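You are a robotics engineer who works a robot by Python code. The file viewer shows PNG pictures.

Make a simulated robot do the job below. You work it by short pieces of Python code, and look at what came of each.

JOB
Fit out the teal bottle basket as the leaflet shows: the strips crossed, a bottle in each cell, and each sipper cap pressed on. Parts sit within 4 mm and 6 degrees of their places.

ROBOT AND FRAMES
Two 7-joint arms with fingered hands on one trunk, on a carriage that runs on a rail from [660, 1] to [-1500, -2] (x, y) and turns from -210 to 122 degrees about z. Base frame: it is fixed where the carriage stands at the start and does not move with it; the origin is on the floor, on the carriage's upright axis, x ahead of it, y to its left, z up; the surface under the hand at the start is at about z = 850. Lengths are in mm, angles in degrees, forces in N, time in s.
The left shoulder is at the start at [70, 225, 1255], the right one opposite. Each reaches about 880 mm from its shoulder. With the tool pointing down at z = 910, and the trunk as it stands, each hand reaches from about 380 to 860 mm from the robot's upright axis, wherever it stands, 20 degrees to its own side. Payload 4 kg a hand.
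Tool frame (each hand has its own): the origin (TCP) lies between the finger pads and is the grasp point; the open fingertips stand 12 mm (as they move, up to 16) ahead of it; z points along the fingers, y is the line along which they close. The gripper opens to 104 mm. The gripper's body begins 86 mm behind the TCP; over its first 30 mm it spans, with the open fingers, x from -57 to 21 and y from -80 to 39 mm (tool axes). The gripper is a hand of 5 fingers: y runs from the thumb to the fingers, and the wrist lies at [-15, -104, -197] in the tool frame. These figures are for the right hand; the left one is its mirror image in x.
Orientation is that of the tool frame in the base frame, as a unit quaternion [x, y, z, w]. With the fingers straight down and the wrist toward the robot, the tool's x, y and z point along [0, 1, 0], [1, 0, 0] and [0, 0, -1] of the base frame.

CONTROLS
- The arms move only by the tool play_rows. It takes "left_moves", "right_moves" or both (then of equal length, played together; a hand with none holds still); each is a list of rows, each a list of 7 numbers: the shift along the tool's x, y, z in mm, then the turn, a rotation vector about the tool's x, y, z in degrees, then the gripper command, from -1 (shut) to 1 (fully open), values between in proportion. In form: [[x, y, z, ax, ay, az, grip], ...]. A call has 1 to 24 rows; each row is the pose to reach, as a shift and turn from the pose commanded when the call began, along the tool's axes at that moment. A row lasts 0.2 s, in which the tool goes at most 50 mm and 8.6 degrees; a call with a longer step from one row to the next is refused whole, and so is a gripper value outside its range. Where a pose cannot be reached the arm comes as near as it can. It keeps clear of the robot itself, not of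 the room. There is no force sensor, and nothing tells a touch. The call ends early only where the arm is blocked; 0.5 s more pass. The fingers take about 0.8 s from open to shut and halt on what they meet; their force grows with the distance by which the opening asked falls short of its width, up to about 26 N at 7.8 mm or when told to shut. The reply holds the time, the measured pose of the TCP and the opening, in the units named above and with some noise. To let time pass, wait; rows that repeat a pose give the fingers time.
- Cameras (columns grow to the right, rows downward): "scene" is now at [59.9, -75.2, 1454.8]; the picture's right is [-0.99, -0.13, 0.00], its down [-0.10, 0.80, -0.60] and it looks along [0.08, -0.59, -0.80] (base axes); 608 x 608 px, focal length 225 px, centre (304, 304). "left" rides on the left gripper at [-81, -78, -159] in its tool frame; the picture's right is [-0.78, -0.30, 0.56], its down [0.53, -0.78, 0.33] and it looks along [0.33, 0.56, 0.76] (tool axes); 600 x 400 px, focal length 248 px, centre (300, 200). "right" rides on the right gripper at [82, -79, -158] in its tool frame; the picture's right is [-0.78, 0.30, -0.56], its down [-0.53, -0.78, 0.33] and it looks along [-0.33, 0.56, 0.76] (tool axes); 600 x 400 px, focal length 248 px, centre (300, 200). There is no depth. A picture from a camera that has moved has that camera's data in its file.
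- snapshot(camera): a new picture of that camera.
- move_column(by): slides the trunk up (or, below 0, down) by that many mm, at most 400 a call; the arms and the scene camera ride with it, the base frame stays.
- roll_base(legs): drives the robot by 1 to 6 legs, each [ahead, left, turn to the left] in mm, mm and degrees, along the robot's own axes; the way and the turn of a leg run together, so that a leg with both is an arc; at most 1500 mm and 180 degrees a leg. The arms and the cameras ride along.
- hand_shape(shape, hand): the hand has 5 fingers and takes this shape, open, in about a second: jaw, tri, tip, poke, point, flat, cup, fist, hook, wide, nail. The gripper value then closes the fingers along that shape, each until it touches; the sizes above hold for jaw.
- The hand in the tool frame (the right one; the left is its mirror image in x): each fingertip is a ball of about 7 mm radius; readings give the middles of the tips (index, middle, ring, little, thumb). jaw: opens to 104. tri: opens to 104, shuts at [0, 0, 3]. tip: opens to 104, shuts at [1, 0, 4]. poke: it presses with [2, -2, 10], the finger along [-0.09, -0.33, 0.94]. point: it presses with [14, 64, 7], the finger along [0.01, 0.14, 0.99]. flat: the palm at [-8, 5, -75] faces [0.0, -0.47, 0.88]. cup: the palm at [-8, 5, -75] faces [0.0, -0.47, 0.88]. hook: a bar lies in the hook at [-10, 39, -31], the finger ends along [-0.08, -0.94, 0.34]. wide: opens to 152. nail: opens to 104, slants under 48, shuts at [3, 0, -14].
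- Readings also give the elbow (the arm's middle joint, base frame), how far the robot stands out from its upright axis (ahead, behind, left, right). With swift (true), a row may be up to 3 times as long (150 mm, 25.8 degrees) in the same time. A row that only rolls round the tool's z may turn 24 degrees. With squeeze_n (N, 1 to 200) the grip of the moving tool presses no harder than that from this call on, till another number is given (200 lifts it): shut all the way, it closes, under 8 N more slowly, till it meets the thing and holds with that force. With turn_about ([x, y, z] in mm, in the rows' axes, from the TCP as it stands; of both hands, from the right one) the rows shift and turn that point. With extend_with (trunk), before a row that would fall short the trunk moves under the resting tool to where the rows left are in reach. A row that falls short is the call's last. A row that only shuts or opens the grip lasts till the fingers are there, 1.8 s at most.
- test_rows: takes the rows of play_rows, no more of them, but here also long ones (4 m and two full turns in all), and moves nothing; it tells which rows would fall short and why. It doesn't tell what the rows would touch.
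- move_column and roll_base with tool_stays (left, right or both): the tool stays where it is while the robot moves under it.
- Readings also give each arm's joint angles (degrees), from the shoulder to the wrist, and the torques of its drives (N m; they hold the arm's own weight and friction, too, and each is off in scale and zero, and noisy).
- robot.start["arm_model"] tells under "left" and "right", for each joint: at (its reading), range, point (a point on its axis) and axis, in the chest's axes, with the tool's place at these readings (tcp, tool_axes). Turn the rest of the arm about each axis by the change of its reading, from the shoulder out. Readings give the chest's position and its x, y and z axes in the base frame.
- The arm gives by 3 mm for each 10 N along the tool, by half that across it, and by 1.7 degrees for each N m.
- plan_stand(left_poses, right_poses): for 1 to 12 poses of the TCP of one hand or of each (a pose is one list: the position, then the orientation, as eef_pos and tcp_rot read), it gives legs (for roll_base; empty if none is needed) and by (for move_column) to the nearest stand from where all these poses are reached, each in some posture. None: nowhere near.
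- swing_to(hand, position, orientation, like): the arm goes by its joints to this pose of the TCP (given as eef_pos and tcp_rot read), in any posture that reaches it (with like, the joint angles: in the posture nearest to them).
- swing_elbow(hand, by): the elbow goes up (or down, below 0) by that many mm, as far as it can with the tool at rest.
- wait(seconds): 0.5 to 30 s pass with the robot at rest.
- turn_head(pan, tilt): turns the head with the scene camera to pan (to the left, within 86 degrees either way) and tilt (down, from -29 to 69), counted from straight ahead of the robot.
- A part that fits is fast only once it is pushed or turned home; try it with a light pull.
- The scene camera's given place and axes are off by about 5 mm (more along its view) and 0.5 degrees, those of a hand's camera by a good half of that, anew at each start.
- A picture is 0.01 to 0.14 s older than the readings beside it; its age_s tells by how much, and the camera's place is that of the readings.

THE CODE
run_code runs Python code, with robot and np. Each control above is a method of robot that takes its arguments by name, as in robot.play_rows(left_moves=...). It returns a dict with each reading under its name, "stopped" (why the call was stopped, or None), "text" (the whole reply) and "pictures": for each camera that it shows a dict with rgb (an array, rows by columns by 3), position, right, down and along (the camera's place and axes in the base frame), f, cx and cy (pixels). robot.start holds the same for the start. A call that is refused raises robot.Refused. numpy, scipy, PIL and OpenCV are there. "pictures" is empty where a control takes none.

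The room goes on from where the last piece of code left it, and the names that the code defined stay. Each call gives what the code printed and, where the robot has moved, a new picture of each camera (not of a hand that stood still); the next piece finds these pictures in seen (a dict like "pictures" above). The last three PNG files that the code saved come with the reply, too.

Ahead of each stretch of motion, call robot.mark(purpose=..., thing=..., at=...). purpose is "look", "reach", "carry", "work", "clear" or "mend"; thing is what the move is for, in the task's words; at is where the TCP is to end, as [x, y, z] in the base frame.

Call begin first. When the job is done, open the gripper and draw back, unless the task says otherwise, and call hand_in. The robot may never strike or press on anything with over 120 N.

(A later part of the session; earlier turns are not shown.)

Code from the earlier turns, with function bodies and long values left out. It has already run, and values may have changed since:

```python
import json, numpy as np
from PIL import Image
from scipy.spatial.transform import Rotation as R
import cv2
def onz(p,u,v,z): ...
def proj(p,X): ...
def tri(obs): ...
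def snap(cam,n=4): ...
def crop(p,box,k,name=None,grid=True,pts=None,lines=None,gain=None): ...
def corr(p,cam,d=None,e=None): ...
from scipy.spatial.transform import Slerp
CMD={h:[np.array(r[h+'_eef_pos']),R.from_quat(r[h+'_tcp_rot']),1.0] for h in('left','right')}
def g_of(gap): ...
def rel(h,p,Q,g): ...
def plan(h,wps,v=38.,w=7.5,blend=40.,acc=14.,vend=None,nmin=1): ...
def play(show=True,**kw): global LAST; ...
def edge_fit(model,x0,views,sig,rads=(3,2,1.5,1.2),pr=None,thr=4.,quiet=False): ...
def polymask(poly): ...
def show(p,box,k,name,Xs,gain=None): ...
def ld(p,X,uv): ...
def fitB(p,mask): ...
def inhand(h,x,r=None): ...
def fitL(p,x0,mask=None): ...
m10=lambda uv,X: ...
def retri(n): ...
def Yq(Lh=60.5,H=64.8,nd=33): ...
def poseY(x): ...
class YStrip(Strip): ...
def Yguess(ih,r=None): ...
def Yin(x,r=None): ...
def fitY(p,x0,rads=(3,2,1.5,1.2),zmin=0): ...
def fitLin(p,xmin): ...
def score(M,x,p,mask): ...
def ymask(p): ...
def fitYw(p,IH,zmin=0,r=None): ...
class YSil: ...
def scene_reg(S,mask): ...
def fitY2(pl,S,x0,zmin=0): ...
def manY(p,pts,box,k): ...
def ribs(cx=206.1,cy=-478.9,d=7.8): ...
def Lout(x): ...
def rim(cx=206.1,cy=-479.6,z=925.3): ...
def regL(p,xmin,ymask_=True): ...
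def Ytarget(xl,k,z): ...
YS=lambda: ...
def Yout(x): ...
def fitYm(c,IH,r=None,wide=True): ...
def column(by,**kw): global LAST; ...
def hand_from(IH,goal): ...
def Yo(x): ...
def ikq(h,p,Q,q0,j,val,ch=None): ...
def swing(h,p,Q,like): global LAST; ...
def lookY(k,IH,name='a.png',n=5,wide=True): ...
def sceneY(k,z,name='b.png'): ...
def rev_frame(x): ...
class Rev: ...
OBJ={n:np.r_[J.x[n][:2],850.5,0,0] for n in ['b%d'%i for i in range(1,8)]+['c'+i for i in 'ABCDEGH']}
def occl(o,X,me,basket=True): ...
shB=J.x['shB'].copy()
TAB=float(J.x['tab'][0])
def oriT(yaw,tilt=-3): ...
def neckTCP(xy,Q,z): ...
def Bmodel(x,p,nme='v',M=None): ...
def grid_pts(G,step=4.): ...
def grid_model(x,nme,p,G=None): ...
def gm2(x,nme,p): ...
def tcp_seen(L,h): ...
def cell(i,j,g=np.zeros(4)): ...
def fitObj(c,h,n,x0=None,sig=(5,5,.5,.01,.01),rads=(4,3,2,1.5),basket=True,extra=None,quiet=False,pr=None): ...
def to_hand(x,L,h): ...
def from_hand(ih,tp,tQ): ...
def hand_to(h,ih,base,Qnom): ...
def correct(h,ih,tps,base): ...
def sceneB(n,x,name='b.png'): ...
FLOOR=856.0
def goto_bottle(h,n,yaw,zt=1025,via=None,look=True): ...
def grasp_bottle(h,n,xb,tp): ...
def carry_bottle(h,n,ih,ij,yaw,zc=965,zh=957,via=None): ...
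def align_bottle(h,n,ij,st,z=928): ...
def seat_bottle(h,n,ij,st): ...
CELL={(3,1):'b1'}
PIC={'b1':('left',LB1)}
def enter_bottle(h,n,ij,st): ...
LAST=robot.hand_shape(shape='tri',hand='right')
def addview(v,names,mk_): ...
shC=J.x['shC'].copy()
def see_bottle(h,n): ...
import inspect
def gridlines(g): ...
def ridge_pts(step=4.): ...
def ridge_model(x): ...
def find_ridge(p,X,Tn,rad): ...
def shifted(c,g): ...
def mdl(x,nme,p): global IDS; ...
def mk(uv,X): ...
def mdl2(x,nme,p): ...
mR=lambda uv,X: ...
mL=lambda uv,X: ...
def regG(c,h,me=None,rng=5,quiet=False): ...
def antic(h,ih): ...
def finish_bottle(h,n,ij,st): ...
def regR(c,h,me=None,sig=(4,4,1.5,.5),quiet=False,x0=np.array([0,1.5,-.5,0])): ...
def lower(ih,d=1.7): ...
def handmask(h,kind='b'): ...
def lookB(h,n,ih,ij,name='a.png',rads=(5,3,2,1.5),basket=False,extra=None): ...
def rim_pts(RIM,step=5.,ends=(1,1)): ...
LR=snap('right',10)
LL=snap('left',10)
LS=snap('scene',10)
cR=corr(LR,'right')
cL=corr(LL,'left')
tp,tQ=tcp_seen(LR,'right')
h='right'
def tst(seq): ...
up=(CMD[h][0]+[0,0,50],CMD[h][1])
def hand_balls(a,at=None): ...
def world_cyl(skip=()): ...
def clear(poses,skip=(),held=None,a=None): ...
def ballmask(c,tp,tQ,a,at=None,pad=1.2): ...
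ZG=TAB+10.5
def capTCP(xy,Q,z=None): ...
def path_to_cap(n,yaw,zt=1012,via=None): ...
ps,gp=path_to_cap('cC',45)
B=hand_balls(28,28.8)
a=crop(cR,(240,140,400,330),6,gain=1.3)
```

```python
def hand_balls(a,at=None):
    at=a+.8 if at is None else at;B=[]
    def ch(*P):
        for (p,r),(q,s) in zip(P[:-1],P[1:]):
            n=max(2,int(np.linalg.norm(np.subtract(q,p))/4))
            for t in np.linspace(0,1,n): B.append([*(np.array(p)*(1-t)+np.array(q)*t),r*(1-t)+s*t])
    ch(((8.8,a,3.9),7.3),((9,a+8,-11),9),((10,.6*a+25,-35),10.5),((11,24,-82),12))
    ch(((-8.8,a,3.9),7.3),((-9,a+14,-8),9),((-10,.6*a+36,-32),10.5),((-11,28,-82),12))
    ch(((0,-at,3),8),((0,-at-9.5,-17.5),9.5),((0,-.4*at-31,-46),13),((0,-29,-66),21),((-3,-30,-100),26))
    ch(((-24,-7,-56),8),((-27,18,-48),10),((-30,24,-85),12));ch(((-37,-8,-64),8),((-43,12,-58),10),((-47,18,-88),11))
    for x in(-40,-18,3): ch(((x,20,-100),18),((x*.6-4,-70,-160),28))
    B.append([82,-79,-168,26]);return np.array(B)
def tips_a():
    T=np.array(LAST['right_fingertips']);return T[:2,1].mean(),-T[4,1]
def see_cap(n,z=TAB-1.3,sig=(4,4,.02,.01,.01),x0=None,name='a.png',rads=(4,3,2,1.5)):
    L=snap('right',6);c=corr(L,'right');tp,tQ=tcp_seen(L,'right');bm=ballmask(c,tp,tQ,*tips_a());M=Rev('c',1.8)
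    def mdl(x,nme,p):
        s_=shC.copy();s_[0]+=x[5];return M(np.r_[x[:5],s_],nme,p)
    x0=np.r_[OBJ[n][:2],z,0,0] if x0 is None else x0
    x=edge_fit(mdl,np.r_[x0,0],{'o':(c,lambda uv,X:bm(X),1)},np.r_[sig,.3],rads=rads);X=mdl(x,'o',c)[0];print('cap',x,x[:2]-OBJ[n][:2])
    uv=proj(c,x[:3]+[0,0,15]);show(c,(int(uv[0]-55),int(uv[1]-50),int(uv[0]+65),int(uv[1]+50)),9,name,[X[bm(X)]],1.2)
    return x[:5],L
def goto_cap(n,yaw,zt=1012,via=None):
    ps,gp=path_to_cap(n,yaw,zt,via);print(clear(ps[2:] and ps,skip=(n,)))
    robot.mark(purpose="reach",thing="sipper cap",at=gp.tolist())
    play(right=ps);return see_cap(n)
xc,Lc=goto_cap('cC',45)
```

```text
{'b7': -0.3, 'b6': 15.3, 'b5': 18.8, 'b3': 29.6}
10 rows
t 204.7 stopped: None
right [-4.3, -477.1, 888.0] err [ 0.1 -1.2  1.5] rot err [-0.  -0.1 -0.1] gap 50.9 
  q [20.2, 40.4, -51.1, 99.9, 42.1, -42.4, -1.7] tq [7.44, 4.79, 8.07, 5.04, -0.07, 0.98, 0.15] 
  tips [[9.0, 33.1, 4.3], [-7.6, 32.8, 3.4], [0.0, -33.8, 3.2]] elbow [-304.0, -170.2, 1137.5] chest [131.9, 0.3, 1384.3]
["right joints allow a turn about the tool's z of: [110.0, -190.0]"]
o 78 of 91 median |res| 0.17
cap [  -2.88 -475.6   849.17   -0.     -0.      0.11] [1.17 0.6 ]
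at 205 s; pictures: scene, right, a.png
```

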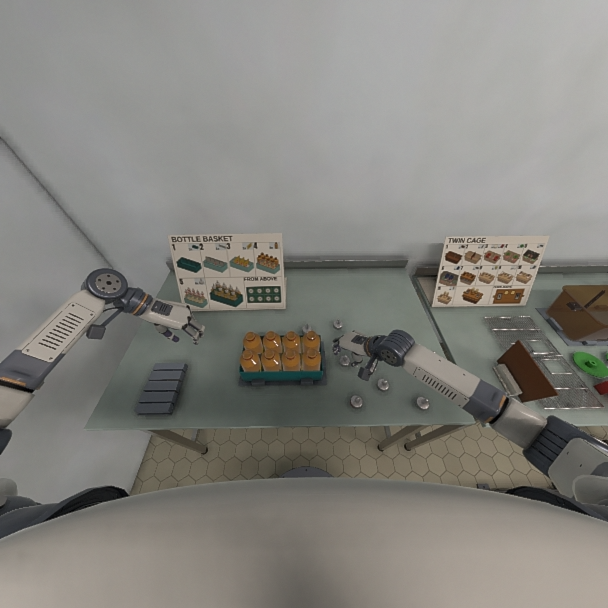

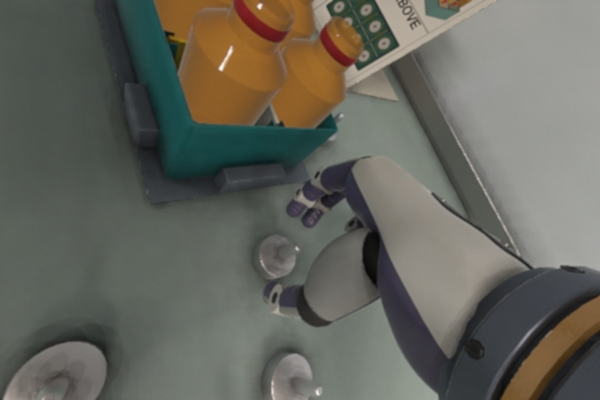

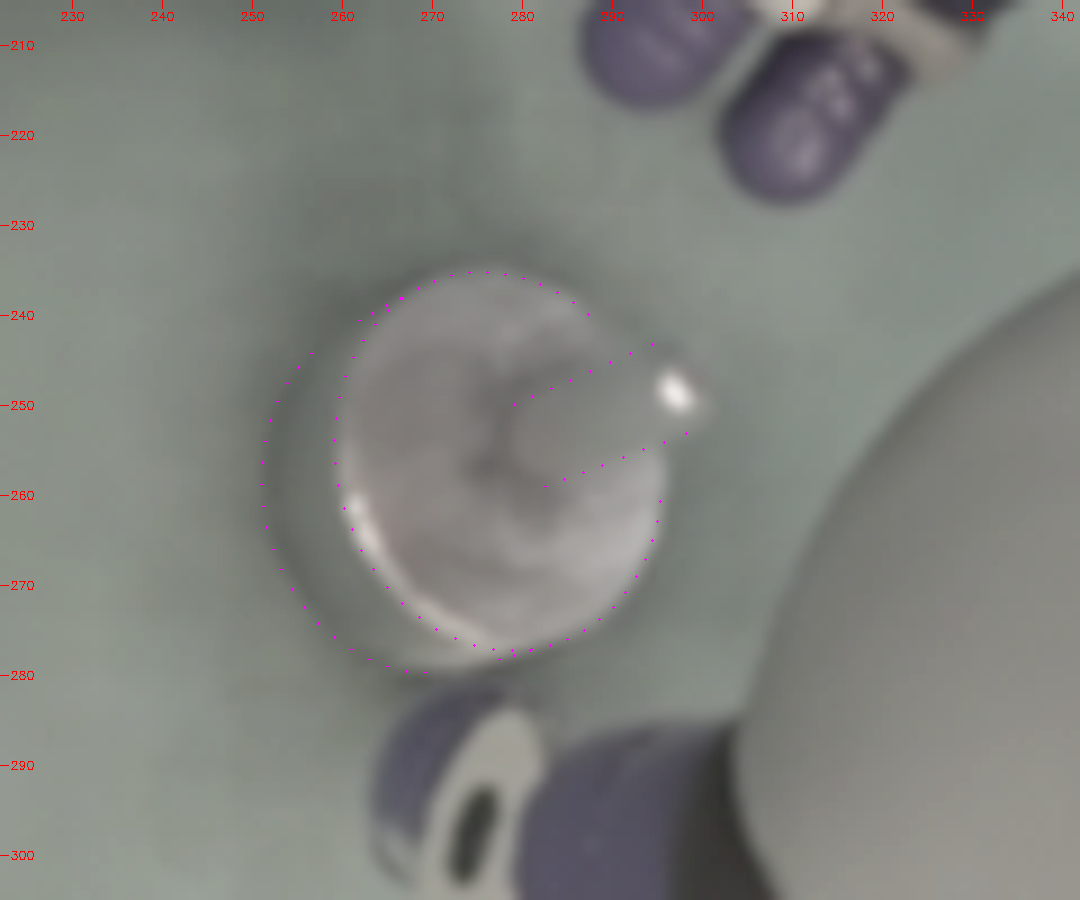

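```python
def grasp_cap(n,xc,Lc,hg=10.,sq=15):
    tp,_=tcp_seen(Lc,'right');Q=CMD['right'][1];gp=capTCP(xc[:2],Q,xc[2]+hg)+(CMD['right'][0]-tp);print('cmd-seen',CMD['right'][0]-tp)
    robot.mark(purpose="reach",thing="sipper cap",at=gp.tolist())
    play(right=plan('right',[(gp+[0,0,12],None,None,10),(gp,None,None,10)],blend=3),show=False)
    r=play(right=[(gp,Q,-1)],squeeze_n=sq)
    x,L=see_cap(n,sig=(3,3,.3,2,2),x0=xc,name='b.png',rads=(3,2,1.5));ih=to_hand(x,L,'right');print('in hand',ih)
    assert 24<r['right_finger_gap']<37
    return ih
ihc=grasp_cap('cC',xc,Lc)
```

```text
cmd-seen [-2.07 -0.29 -1.11]
1 rows
t 207.1 stopped: None
right [-3.6, -475.8, 864.2] err [ 1.7 -0.3  2.6] rot err [ 0.   0.  -0.2] gap 28.7 
  q [19.5, 38.9, -52.1, 95.9, 42.0, -39.4, -3.5] tq [7.28, 4.27, 6.77, 4.63, -0.09, 1.0, 0.1] 
  tips [[8.7, 19.2, 5.5], [-8.7, 21.1, 4.4], [0.5, -26.7, 3.0]] elbow [-298.1, -165.7, 1131.8] chest [132.1, 0.8, 1384.3]
["right joints allow a turn about the tool's z of: [110.0, -180.0]"]
o 67 of 103 median |res| 0.34
cap [  -4.04 -476.5   849.13   -7.12   -1.87   -0.86] [-0.  -0.3]
in hand (array([-1.26, -0.51, 14.4 ]), array([ 0.06, -0.06, -1.  ]))
at 207 s; pictures: scene, right, b.png
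```

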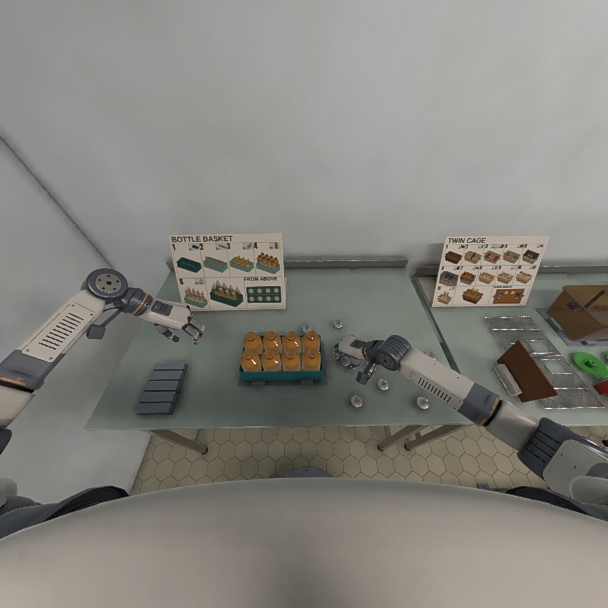

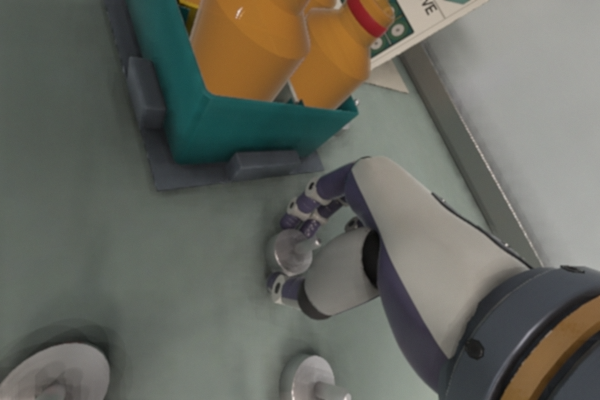

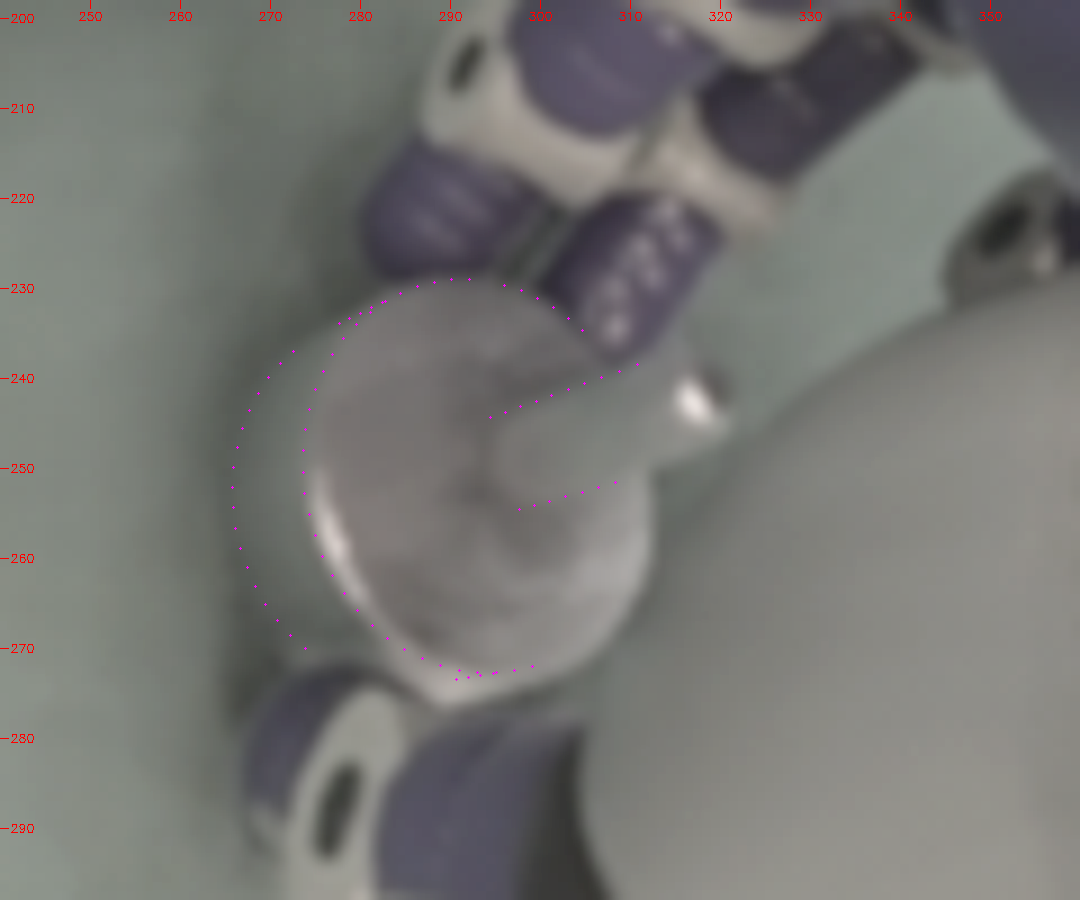

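```python
THB=polymask(np.array([(298,300),(302,279),(308,264),(315,252),(324,243.5),(345,231),(345,150),(600,150),(600,400),(298,400)]))
def ballmask(c,tp,tQ,a,at=None,pad=1.2,own=False):
    B=hand_balls(a,at)[:-1]
    if own: B=B[B[:,2]>-40]
    C=tp+tQ.apply(B[:,:3]);o=np.array(c['position'])
    def f(X):
        d=X-o;L=np.linalg.norm(d,axis=1);d/=L[:,None];t=d@(C-o).T;dist2=((C-o)**2).sum(1)[None]-t**2
        ok=~((dist2<(B[:,3]+pad)[None]**2)&(t<L[:,None]+2)&(t>0)).any(1)
        return ok&THB(proj(c,X),X) if own else ok
    return f
def see_cap(n,z=TAB-1.3,sig=(4,4,.02,.01,.01),x0=None,name='a.png',rads=(4,3,2,1.5),L=None):
    L=L or snap('right',6);c=corr(L,'right');tp,tQ=tcp_seen(L,'right');bm=ballmask(c,tp,tQ,*tips_a(),pad=.5,own=True);M=Rev('c',1.8)
    def mdl(x,nme,p):
        s_=shC.copy();s_[0]+=x[5];return M(np.r_[x[:5],s_],nme,p)
    x0=np.r_[OBJ[n][:2],z,0,0] if x0 is None else x0
    x=edge_fit(mdl,np.r_[x0,0],{'o':(c,lambda uv,X:bm(X),1)},np.r_[sig,.15],rads=rads);X=mdl(x,'o',c)[0];print('cap',x,x[:2]-OBJ[n][:2])
    uv=proj(c,x[:3]+[0,0,15]);show(c,(int(uv[0]-55),int(uv[1]-50),int(uv[0]+65),int(uv[1]+50)),9,name,[X[bm(X)]],1.2)
    return x[:5],L
L=snap('right',10);tp,tQ=tcp_seen(L,'right');print(tp-CMD['right'][0])
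p=tp+tQ.apply([0,-2.3,3.6]);x0=np.r_[p[:2],849.2,0,0]
x,_=see_cap('cC',sig=(3,3,.3,.01,.01),x0=x0,rads=(3,2,1.5),L=L);print(to_hand(x,L,'right'))
x,_=see_cap('cC',sig=(3,3,.3,3,3),x0=x,rads=(2,1.5),L=L,name='b.png');print(to_hand(x,L,'right'))
x,_=see_cap('cC',sig=(3,3,3,3,3),x0=x,rads=(2,1.5),L=L,name='c.png');print(to_hand(x,L,'right'))
```

```text
[1.97 0.14 1.89]
o 74 of 104 median |res| 0.22
cap [  -5.16 -474.51  849.21   -0.     -0.      0.06] [-1.12  1.68]
(array([-0.65, -2.7 , 14.19]), array([-0.  ,  0.05, -1.  ]))
o 72 of 103 median |res| 0.21
cap [  -5.22 -474.84  849.23   -1.03    0.13    0.05] [-1.17  1.35]
(array([-0.92, -2.5 , 14.18]), array([ 0.01,  0.04, -1.  ]))
o 73 of 103 median |res| 0.25
cap [  -5.23 -474.76  849.49   -1.21    0.21    0.02] [-1.19  1.44]
(array([-0.88, -2.55, 13.93]), array([ 0.02,  0.04, -1.  ]))
at 207 s; pictures: a.png, b.png, c.png
```

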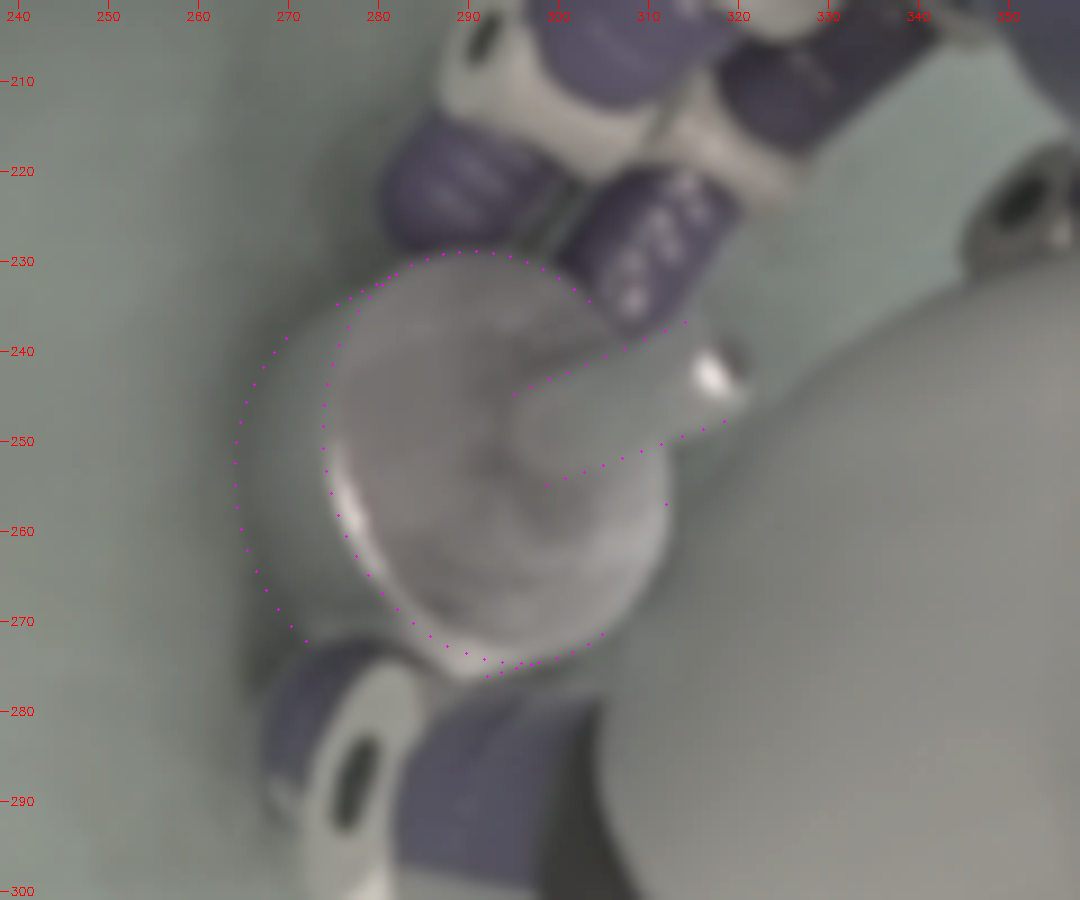

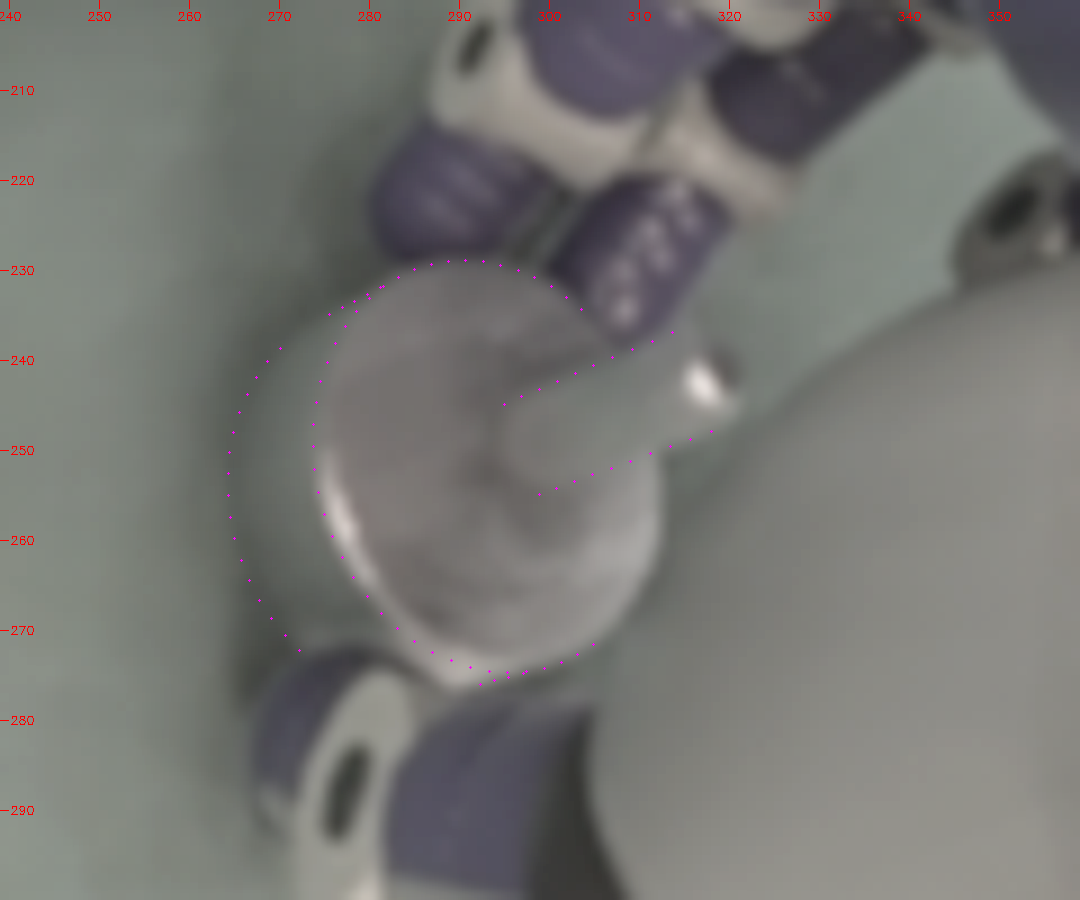

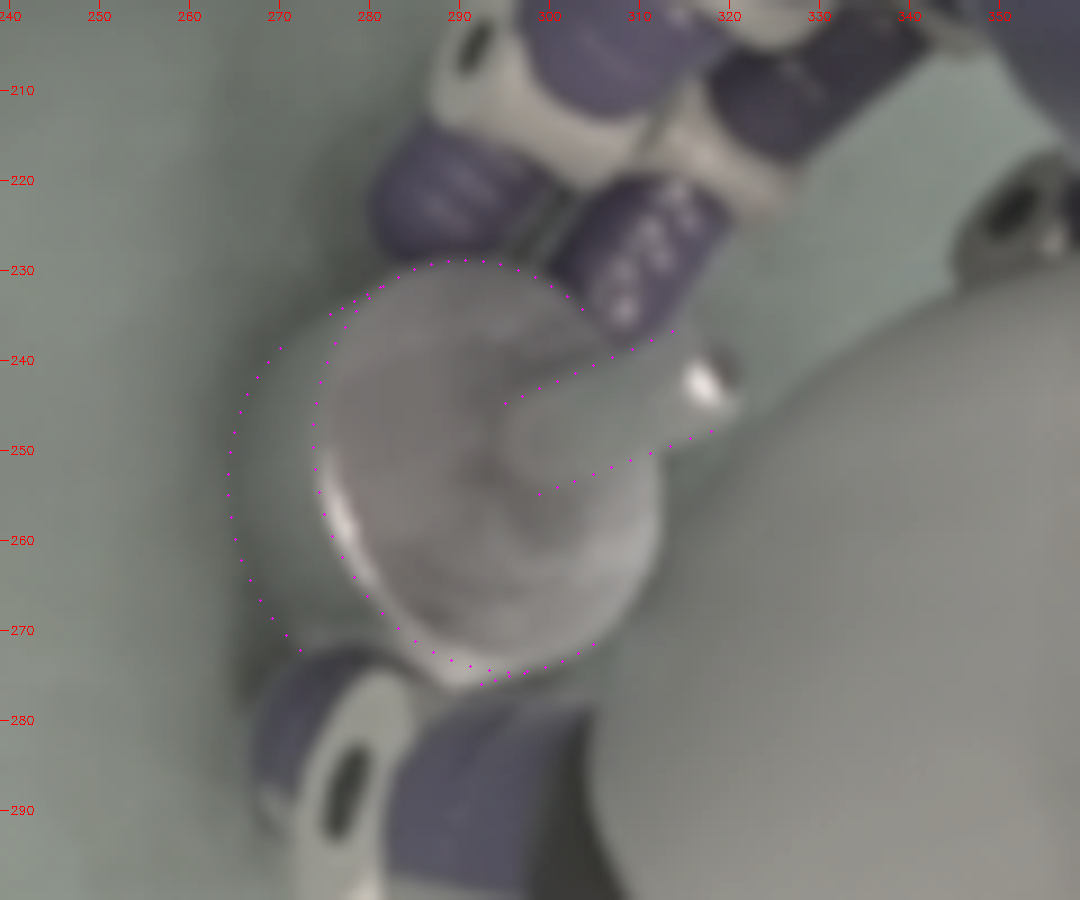

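```python
NT=FLOOR+125.6
def neck_model(M,xy,nme,p):
    X,T=M(np.r_[xy,FLOOR,0,0,shB],nme,p);k=X[:,2]>FLOOR+80;return X[k],T[k]
def cyl_occ(o,X,xc,r,z0,z1):
    o=np.array(o);d=X-o;e=o[:2]-xc[:2];a=(d[:,:2]**2).sum(1);b=d[:,:2]@e;disc=b*b-a*(e@e-r*r);sq=np.sqrt(np.maximum(disc,0))
    t0=np.clip((-b-sq)/a,0,1);t1=np.clip((-b+sq)/a,0,1);za=o[2]+d[:,2]*t0;zb=o[2]+d[:,2]*t1
    return ~((disc>0)&(t1>t0)&(np.minimum(za,zb)<xc[2]+z1)&(np.maximum(za,zb)>xc[2]+z0))
OFF={'right':np.array([0,1.5,-1.2]),'left':np.array([-.6,1.9,1.1])}
def look_cap(n,ih,ij,name='a.png',rads=(3,2,1.5,1.2),pics=None,tsig=2.5,quiet=False):
    b=CELL[ij];L={h:snap(h,8) for h in('right','left')} if pics is None else pics;c={h:corr(L[h],h) for h in L};tp,tQ=tcp_seen(L['right'],'right')
    Mb=Rev('b',1.5);Mc=Rev('c',1.5);xb=OBJ[b][:2].copy();OBJ.pop(n,None);a,at=tips_a()
    # 1: each camera's offset, from the bottle
    x0=from_hand(ih,tp,tQ);x0[:3]-=OFF['right'];d={}
    def masks(h,xc,dh):
        bm=ballmask(c[h],tp-OFF['right']+dh,tQ,a,at,pad=.6 if h=='right' else 1.5,own=h=='right');o=c[h]['position']
        own=(lambda uv,X:np.ones(len(X),bool)) if h=='right' else polymask(np.array([(0,400),(0,255),(215,157),(246,160),(282,168),(303,188),(318,210),(326,232),(337,285),(330,312),(165,400)]))
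        mb=lambda uv,X:bm(X)&own(uv,X)&occl(o-dh,X-dh,b,False)&cyl_occ(o,X,xc[:3]+dh,18.5,-1,16)&cyl_occ(o,X,xc[:3]+dh,5,0,49)
        mc=lambda uv,X:bm(X)&own(uv,X)&occl(o-dh,X-dh,b,False)
        return mb,mc
    # joint: cap 5, offsets 3+3, radius terms
    def mdl(x,nme,p):
        h,k=nme.split('.');dh=x[5:8] if h=='right' else x[8:11]
        if k=='b': X,T=neck_model(Mb,xb,nme,p)
        else: X,T=Mc(np.r_[x[:5],shC],nme,p)
        return X+dh,T
    x=np.r_[x0,OFF['right'],OFF['left']]
    pr=x.copy();V={}
    for h in c:
        mb,mc=masks(h,x,OFF[h]);V[h+'.b']=(c[h],mb,1)
    x=edge_fit(mdl,x,V,[1]*5+[2.5,2.5,1,2.5,2.5,1],rads=(3,2),quiet=True)
    x[:3]=from_hand(ih,tp,tQ)[:3]-x[5:8];pr[:3]=x[:3];V={}
    for h in c:
        mb,mc=masks(h,x,x[5:8] if h=='right' else x[8:11]);V[h+'.b']=(c[h],mb,1);V[h+'.c']=(c[h],mc,1)
    x=edge_fit(mdl,x,V,[2,2,1.5,tsig,tsig,2.5,2.5,1,2.5,2.5,1],rads=rads,pr=pr,quiet=quiet)
    xs=x[:5].copy();xs[:3]+=x[5:8];ih2=to_hand(xs,L['right'],'right');off=np.r_[x[:2]-xb,x[2]-NT]
    print('cap-neck',off,'tilt',x[3:5],'offs',x[5:8],x[8:11],'in hand',ih2[0],ih2[1].round(3),'seen-cmd',tp-CMD['right'][0])
    ims=[]
    for h,w in(('right',42),('left',28)):
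        dh=x[5:8] if h=='right' else x[8:11];uv=proj(c[h],np.r_[xb,NT+2]+dh);box=(int(uv[0]-w),int(uv[1]-w),int(uv[0]-w)+2*w,int(uv[1]-w)+2*w);k=336//w+0
        im=crop(c[h],box,k,gain=1.3)
        for kk,col in(('b',(0,255,255)),('c',(255,0,255))):
            X,_=mdl(x,h+'.'+kk,c[h]);X=X[V[h+'.'+kk][1](proj(c[h],X),X)]
            for q in (proj(c[h],X)-box[:2])*k: cv2.circle(im,(int(round(q[0])),int(round(q[1]))),1,col,-1)
        ims.append(im)
    Image.fromarray(np.hstack(ims)).save(name)
    return dict(off=off,tilt=x[3:5],ih=ih2,tp=tp,tQ=tQ,neck=np.r_[xb,NT]+x[5:8],L=L,x=x)
def carry_cap(n,ih,ij,yaw=45,gap=9,zc=1003,via=None):
    h='right';tgt=np.r_[OBJ[CELL[ij]][:2],NT]+OFF['right']*[0,1,1];pH,QH=hand_to(h,ih,tgt+[0,0,gap],oriT(yaw));p0=CMD[h][0];zt=zc+ih[0][2]
    if via is None:
        via=[(p0+[0,0,60],None,None,30)]
        t=np.clip((25-p0[0])/(pH[0]-p0[0]),0,1);via+=[(np.r_[p0[:2]+t*(pH[:2]-p0[:2]),zt],Slerp([0,1],R.concatenate([CMD[h][1],QH]))(min(1,t*1.3)),None,42)]
    ps=plan(h,via+[([pH[0],pH[1],zt],QH,None,42),(pH,QH,None,10)],blend=25)
    cl=clear(ps,skip=(n,),held=ih[0],a=23);print(cl);assert min(v for k,v in cl.items())>5
    robot.mark(purpose="carry",thing="sipper cap",at=(pH-[0,0,gap+12]).tolist())
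    play(right=ps);return look_cap(n,ih,ij)
ihc=(np.array([-.8,-2.6,14.1]),np.array([.005,.047,-.9989]))
sc=carry_cap('cC',ihc,(3,0))
```

```text
{'b8': 5.8, 'b7': 19.2, 'b6': 19.2, 'b4': 19.3}
15 rows
t 210.5 stopped: None
right [304.4, -447.0, 1005.5] err [ 0.1 -0.2  1.9] rot err [ 0.1  0.1 -0.1] gap 27.2 
  q [34.2, -1.1, -64.0, 94.9, 15.5, -73.1, 25.2] tq [9.12, -6.3, 5.59, 5.39, -0.33, 1.08, 0.03] 
  tips [[8.6, 19.3, 3.6], [-9.3, 19.4, 4.0], [-0.4, -23.5, 2.9]] elbow [-71.8, -268.7, 1109.1] chest [131.7, 0.4, 1384.3]
["right joints allow a turn about the tool's z of: [30.0, -110.0]"]
right.b 61 of 87 median |res| 0.28
right.c 74 of 124 median |res| 0.18
left.b 55 of 71 median |res| 0.21
left.c 59 of 88 median |res| 0.17
cap-neck [ 0.33 -2.36  8.55] tilt [ 0.97 -1.09] offs [0.34 3.03 0.66] [0.2  1.95 1.46] in hand [-1.14 -2.14 13.73] [-0.02  0.04 -1.  ] seen-cmd [ 0.61 -0.29  1.02]
at 211 s; pictures: scene, right, a.png
```

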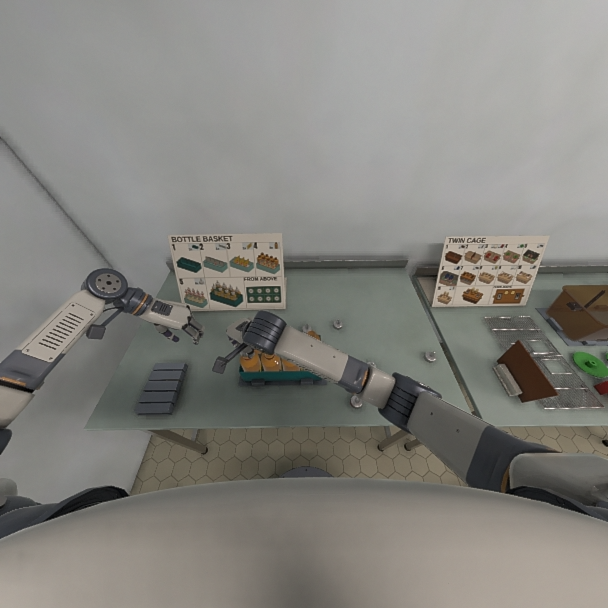

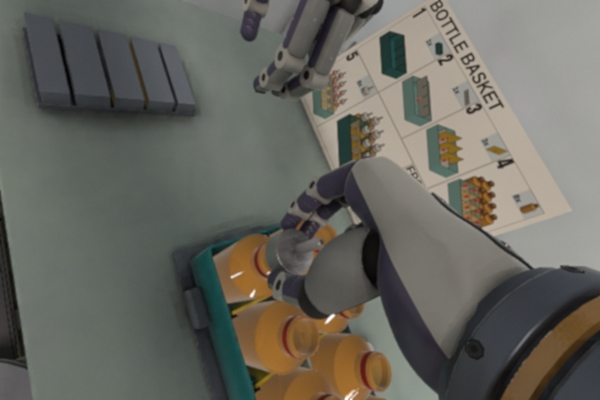

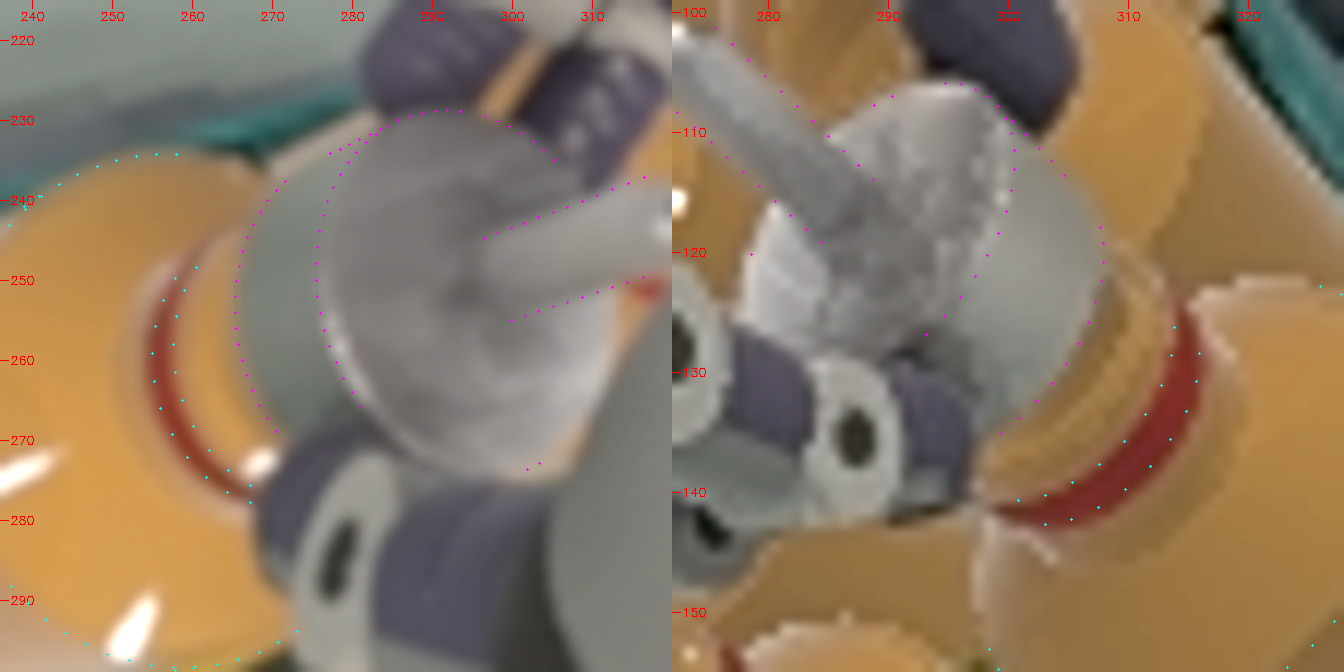

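```python
cL=corr(LL,'left');cR=corr(LR,'right')
names=['b8','b4','b2','b3','b6']
def neck2(xyz,sh,p,key,S={}):
    Rb,Hs,Rn,Ht,Rr,r1,r2=sh;c=np.array(p['position'])-xyz;a0=np.arctan2(c[1],c[0]);D=np.hypot(c[0],c[1]);X=[];T=[]
    def arc(r,z,a,b,n):
        u=a0+np.radians(a+(b-a)*(np.arange(n)+.5)/n);X.append(np.c_[r*np.cos(u),r*np.sin(u),np.full(n,z)]);T.append(np.c_[-np.sin(u),np.cos(u),np.zeros(n)])
    arc(Rb,Hs,-105,105,36);arc(Rn,Ht,85,275,22);arc(Rr,r1,-75,75,24);arc(Rr,r2,-75,75,24)
    for sg in(-1,1):
        u=a0+sg*np.arccos(Rb/D);z=np.linspace(72,90,7);X.append(np.c_[np.full(7,Rb*np.cos(u)),np.full(7,Rb*np.sin(u)),z]);T.append(np.tile([0,0,1.],(7,1)))
    return xyz+np.vstack(X),np.vstack(T)
sh0=np.array([28.7,93.58,14.5,125.6,14.8,115.5,120.48])
items=[('l',cL,'b8'),('l',cL,'b4'),('l',cL,'b2'),('l',cL,'b3'),('r',cR,'b8'),('r',cR,'b4'),('r',cR,'b6'),('r',cR,'b1')]
for n in('b3','b5'):
    cc=corr(PIC[n][1],'right');items+=[('r',cc,'b8'),('r',cc,'b4' ),('r',cc,'b2')]
sv=dict(OBJ)
def mdl(x,nme,p):
    i=int(nme);return neck2(np.r_[OBJ[items[i][2]][:2],FLOOR]+x[7+3*i:10+3*i],x[:7],p,i)
V={str(i):(it[1],(lambda it:lambda uv,X:handmask('left' if it[0]=='l' else 'right')(uv,X)&occl(it[1]['position'],X,it[2],False))(it),1) for i,it in enumerate(items)}
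x=edge_fit(mdl,np.r_[sh0,np.concatenate([OFF['left' if it[0]=='l' else 'right'] for it in items])],V,np.r_[.5,.01,1,1.5,1,1.5,1.5,[3,3,1]*len(items)],rads=(2.5,1.5,1.2),quiet=True)
print(x[:7]);print(x[7:].reshape(-1,3));shN=x[:7].copy()
show(cL,(280,105,340,165),14,'a.png',[mdl(x,'0',cL)[0]],1.3)
uv=proj(cR,np.r_[OBJ['b6'][:2],965]);show(cR,(int(uv[0]-45),int(uv[1]-40),int(uv[0]+35),int(uv[1]+40)),11,'b.png',[mdl(x,'6',cR)[0]],1.3)
```

```text
[ 28.96  93.58  14.58 124.52  14.76 113.71 119.88]
[[-0.65  1.72  0.93]
 [-1.6   1.59  1.03]
 [-0.65  1.53  1.29]
 [-1.4   1.39  1.63]
 [ 2.26  1.72 -0.86]
 [ 0.94  1.69 -0.98]
 [ 0.29  2.31 -0.53]
 [ 3.08  1.35 -1.53]
 [ 0.59  2.85 -1.27]
 [-0.3   1.17 -3.53]
 [-0.08  2.06 -1.47]
 [ 2.11  2.2  -0.53]
 [ 1.83  1.75 -1.36]
 [ 2.95  3.09 -0.58]]
at 211 s; pictures: a.png, b.png
```

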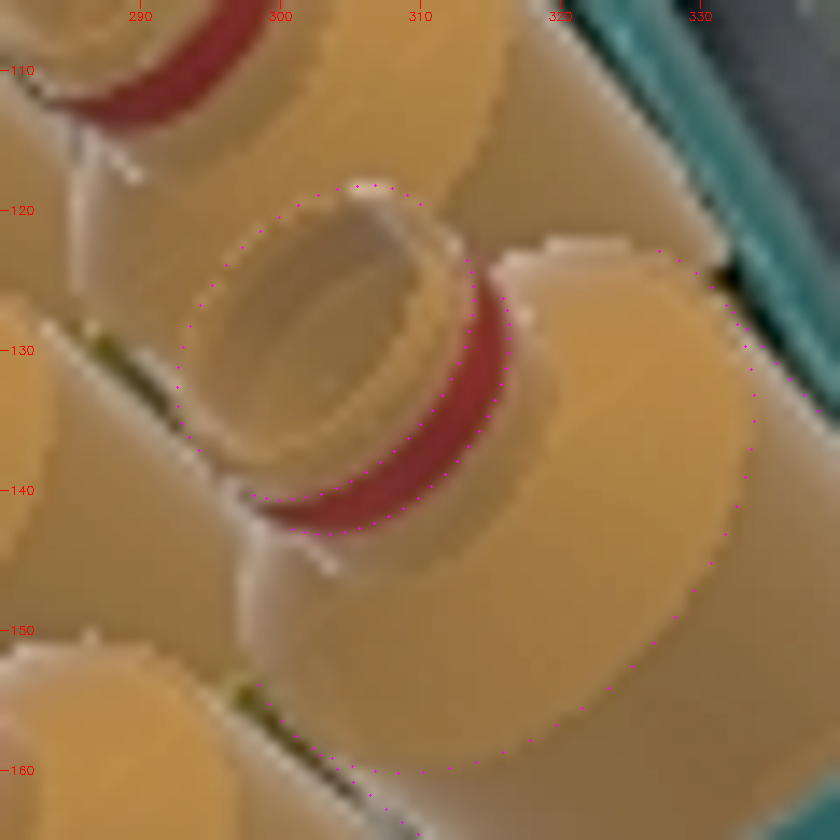

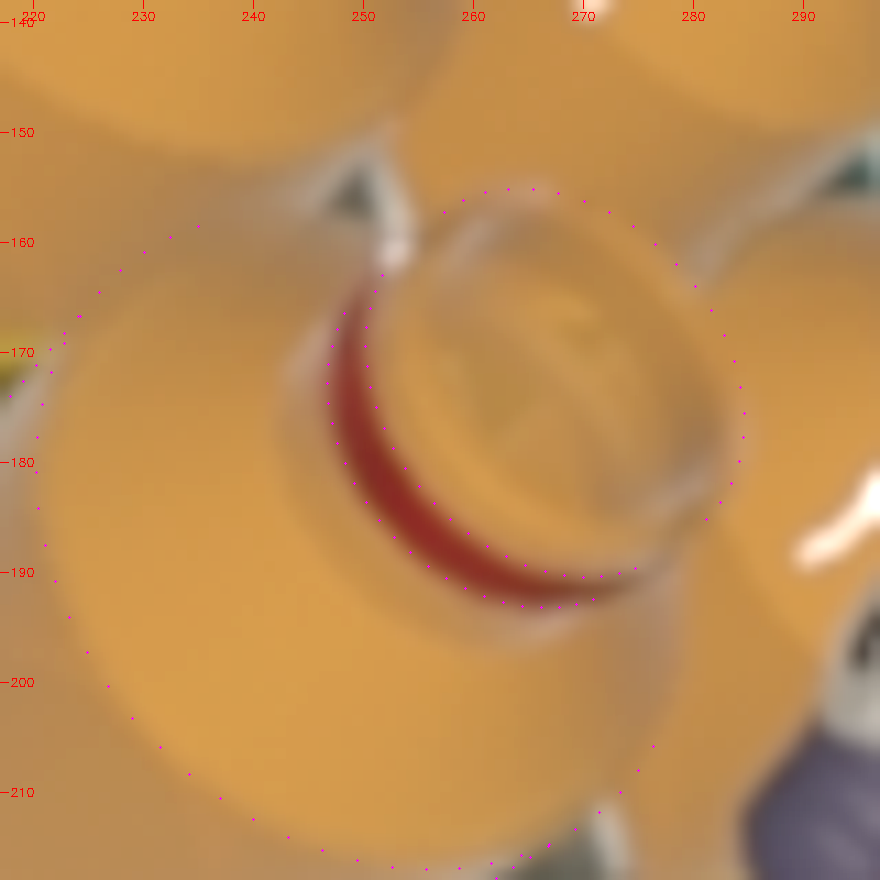

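```python
NT=FLOOR+shN[3]
def neck_model(M,xy,nme,p): return neck2(np.r_[xy,FLOOR],shN,p,0)
sc=look_cap('cC',sc['ih'],(3,0),pics=sc['L'])
sc2=look_cap('cC',sc['ih'],(3,0),name='b.png',tsig=5)
```

```text
right.b 85 of 120 median |res| 0.18
right.c 76 of 126 median |res| 0.18
left.b 98 of 120 median |res| 0.16
left.c 59 of 88 median |res| 0.17
cap-neck [ 0.47 -2.28  9.3 ] tilt [ 1.09 -1.22] offs [0.29 2.63 0.39] [-0.76  1.76  1.11] in hand [-1.31 -1.88 14.35] [-0.02  0.04 -1.  ] seen-cmd [ 0.61 -0.29  1.02]
right.b 85 of 120 median |res| 0.17
right.c 76 of 126 median |res| 0.18
left.b 98 of 120 median |res| 0.17
left.c 59 of 88 median |res| 0.17
cap-neck [ 0.45 -2.28  9.27] tilt [ 1.1  -1.22] offs [0.32 2.59 0.34] [-0.7   1.76  1.18] in hand [-1.33 -1.84 14.43] [-0.02  0.04 -1.  ] seen-cmd [ 0.61 -0.29  1.02]
at 211 s; pictures: a.png, b.png
```

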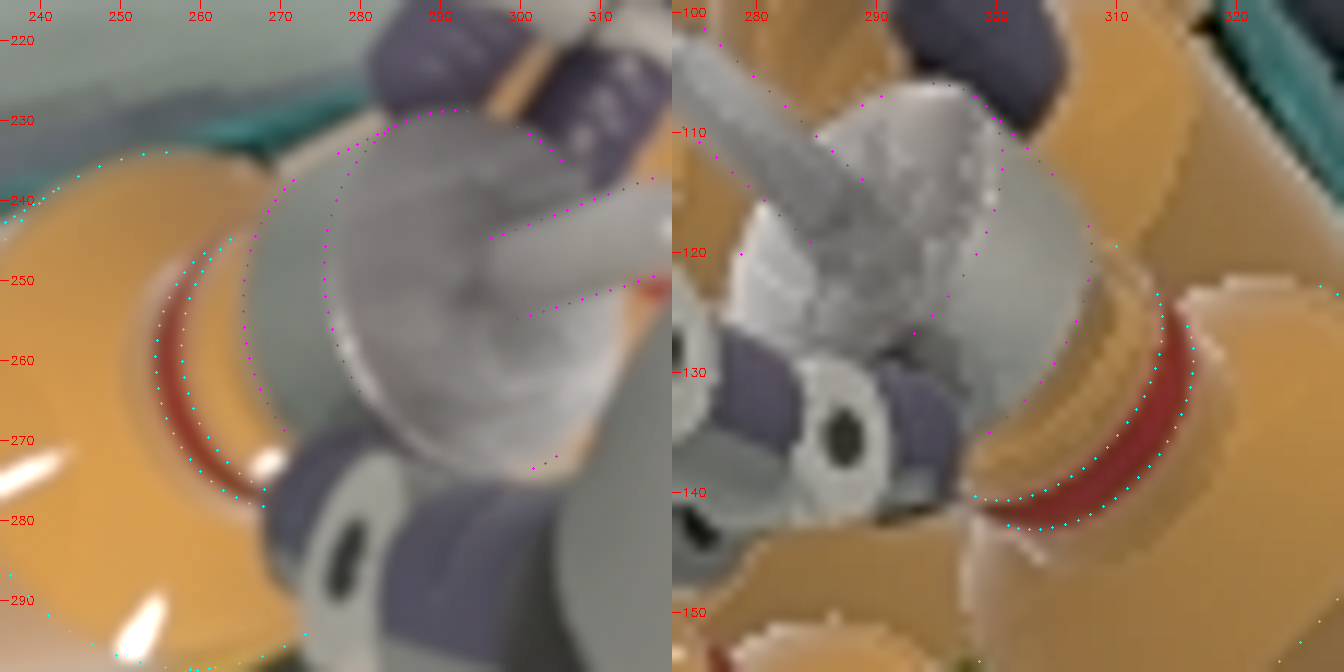

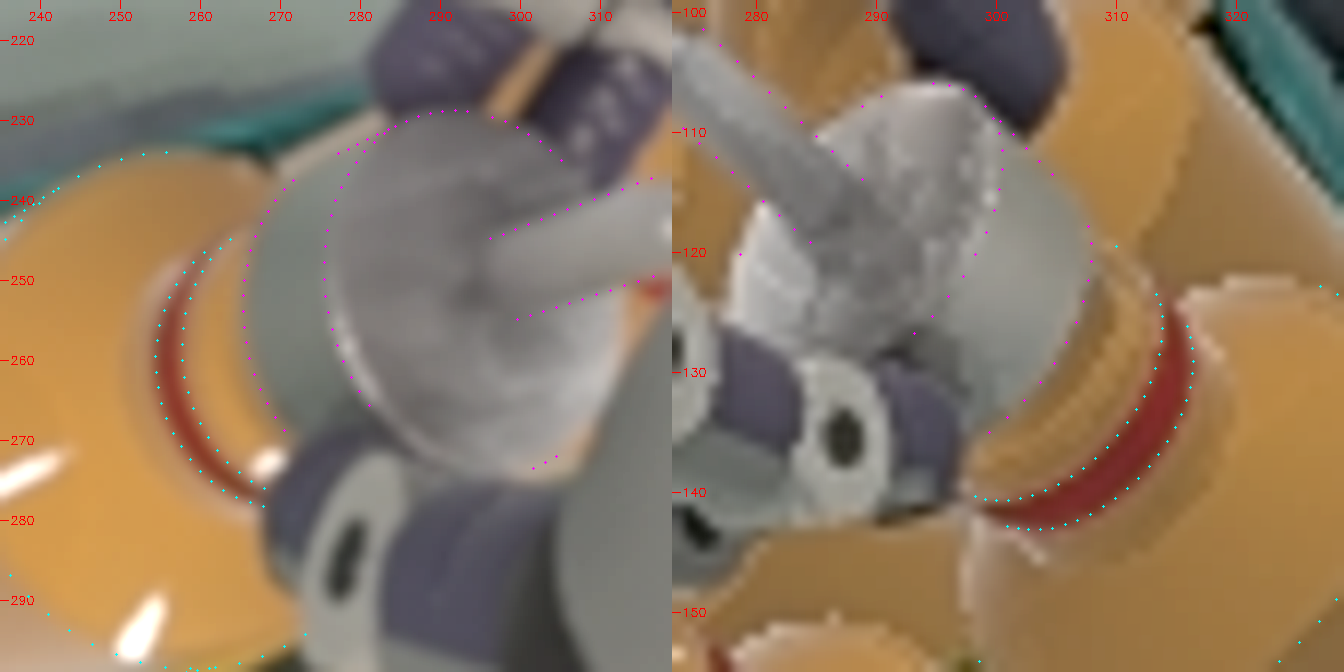

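```python
def aim_cap(sc,z): return correct('right',sc['ih'],(sc['tp'],sc['tQ']),sc['neck']+[0,0,z])
def align_cap(n,ij,sc,z=2.):
    pH,QH=aim_cap(sc,z);play(right=plan('right',[(pH,QH,None,8)],nmin=2),show=False);return look_cap(n,sc['ih'],ij)
sc=align_cap('cC',(3,0),sc2)
```

```text
right.b 59 of 120 median |res| 0.17
right.c 76 of 126 median |res| 0.27
left.b 89 of 120 median |res| 0.17
left.c 53 of 87 median |res| 0.18
cap-neck [-0.28  0.4   1.34] tilt [ 0.97 -0.42] offs [0.07 4.34 1.5 ] [-0.69  1.68  1.09] in hand [-0.73 -2.06 14.16] [-0.04  0.05 -1.  ] seen-cmd [-0.19  1.28  1.27]
at 211 s; pictures: scene, right, a.png
```

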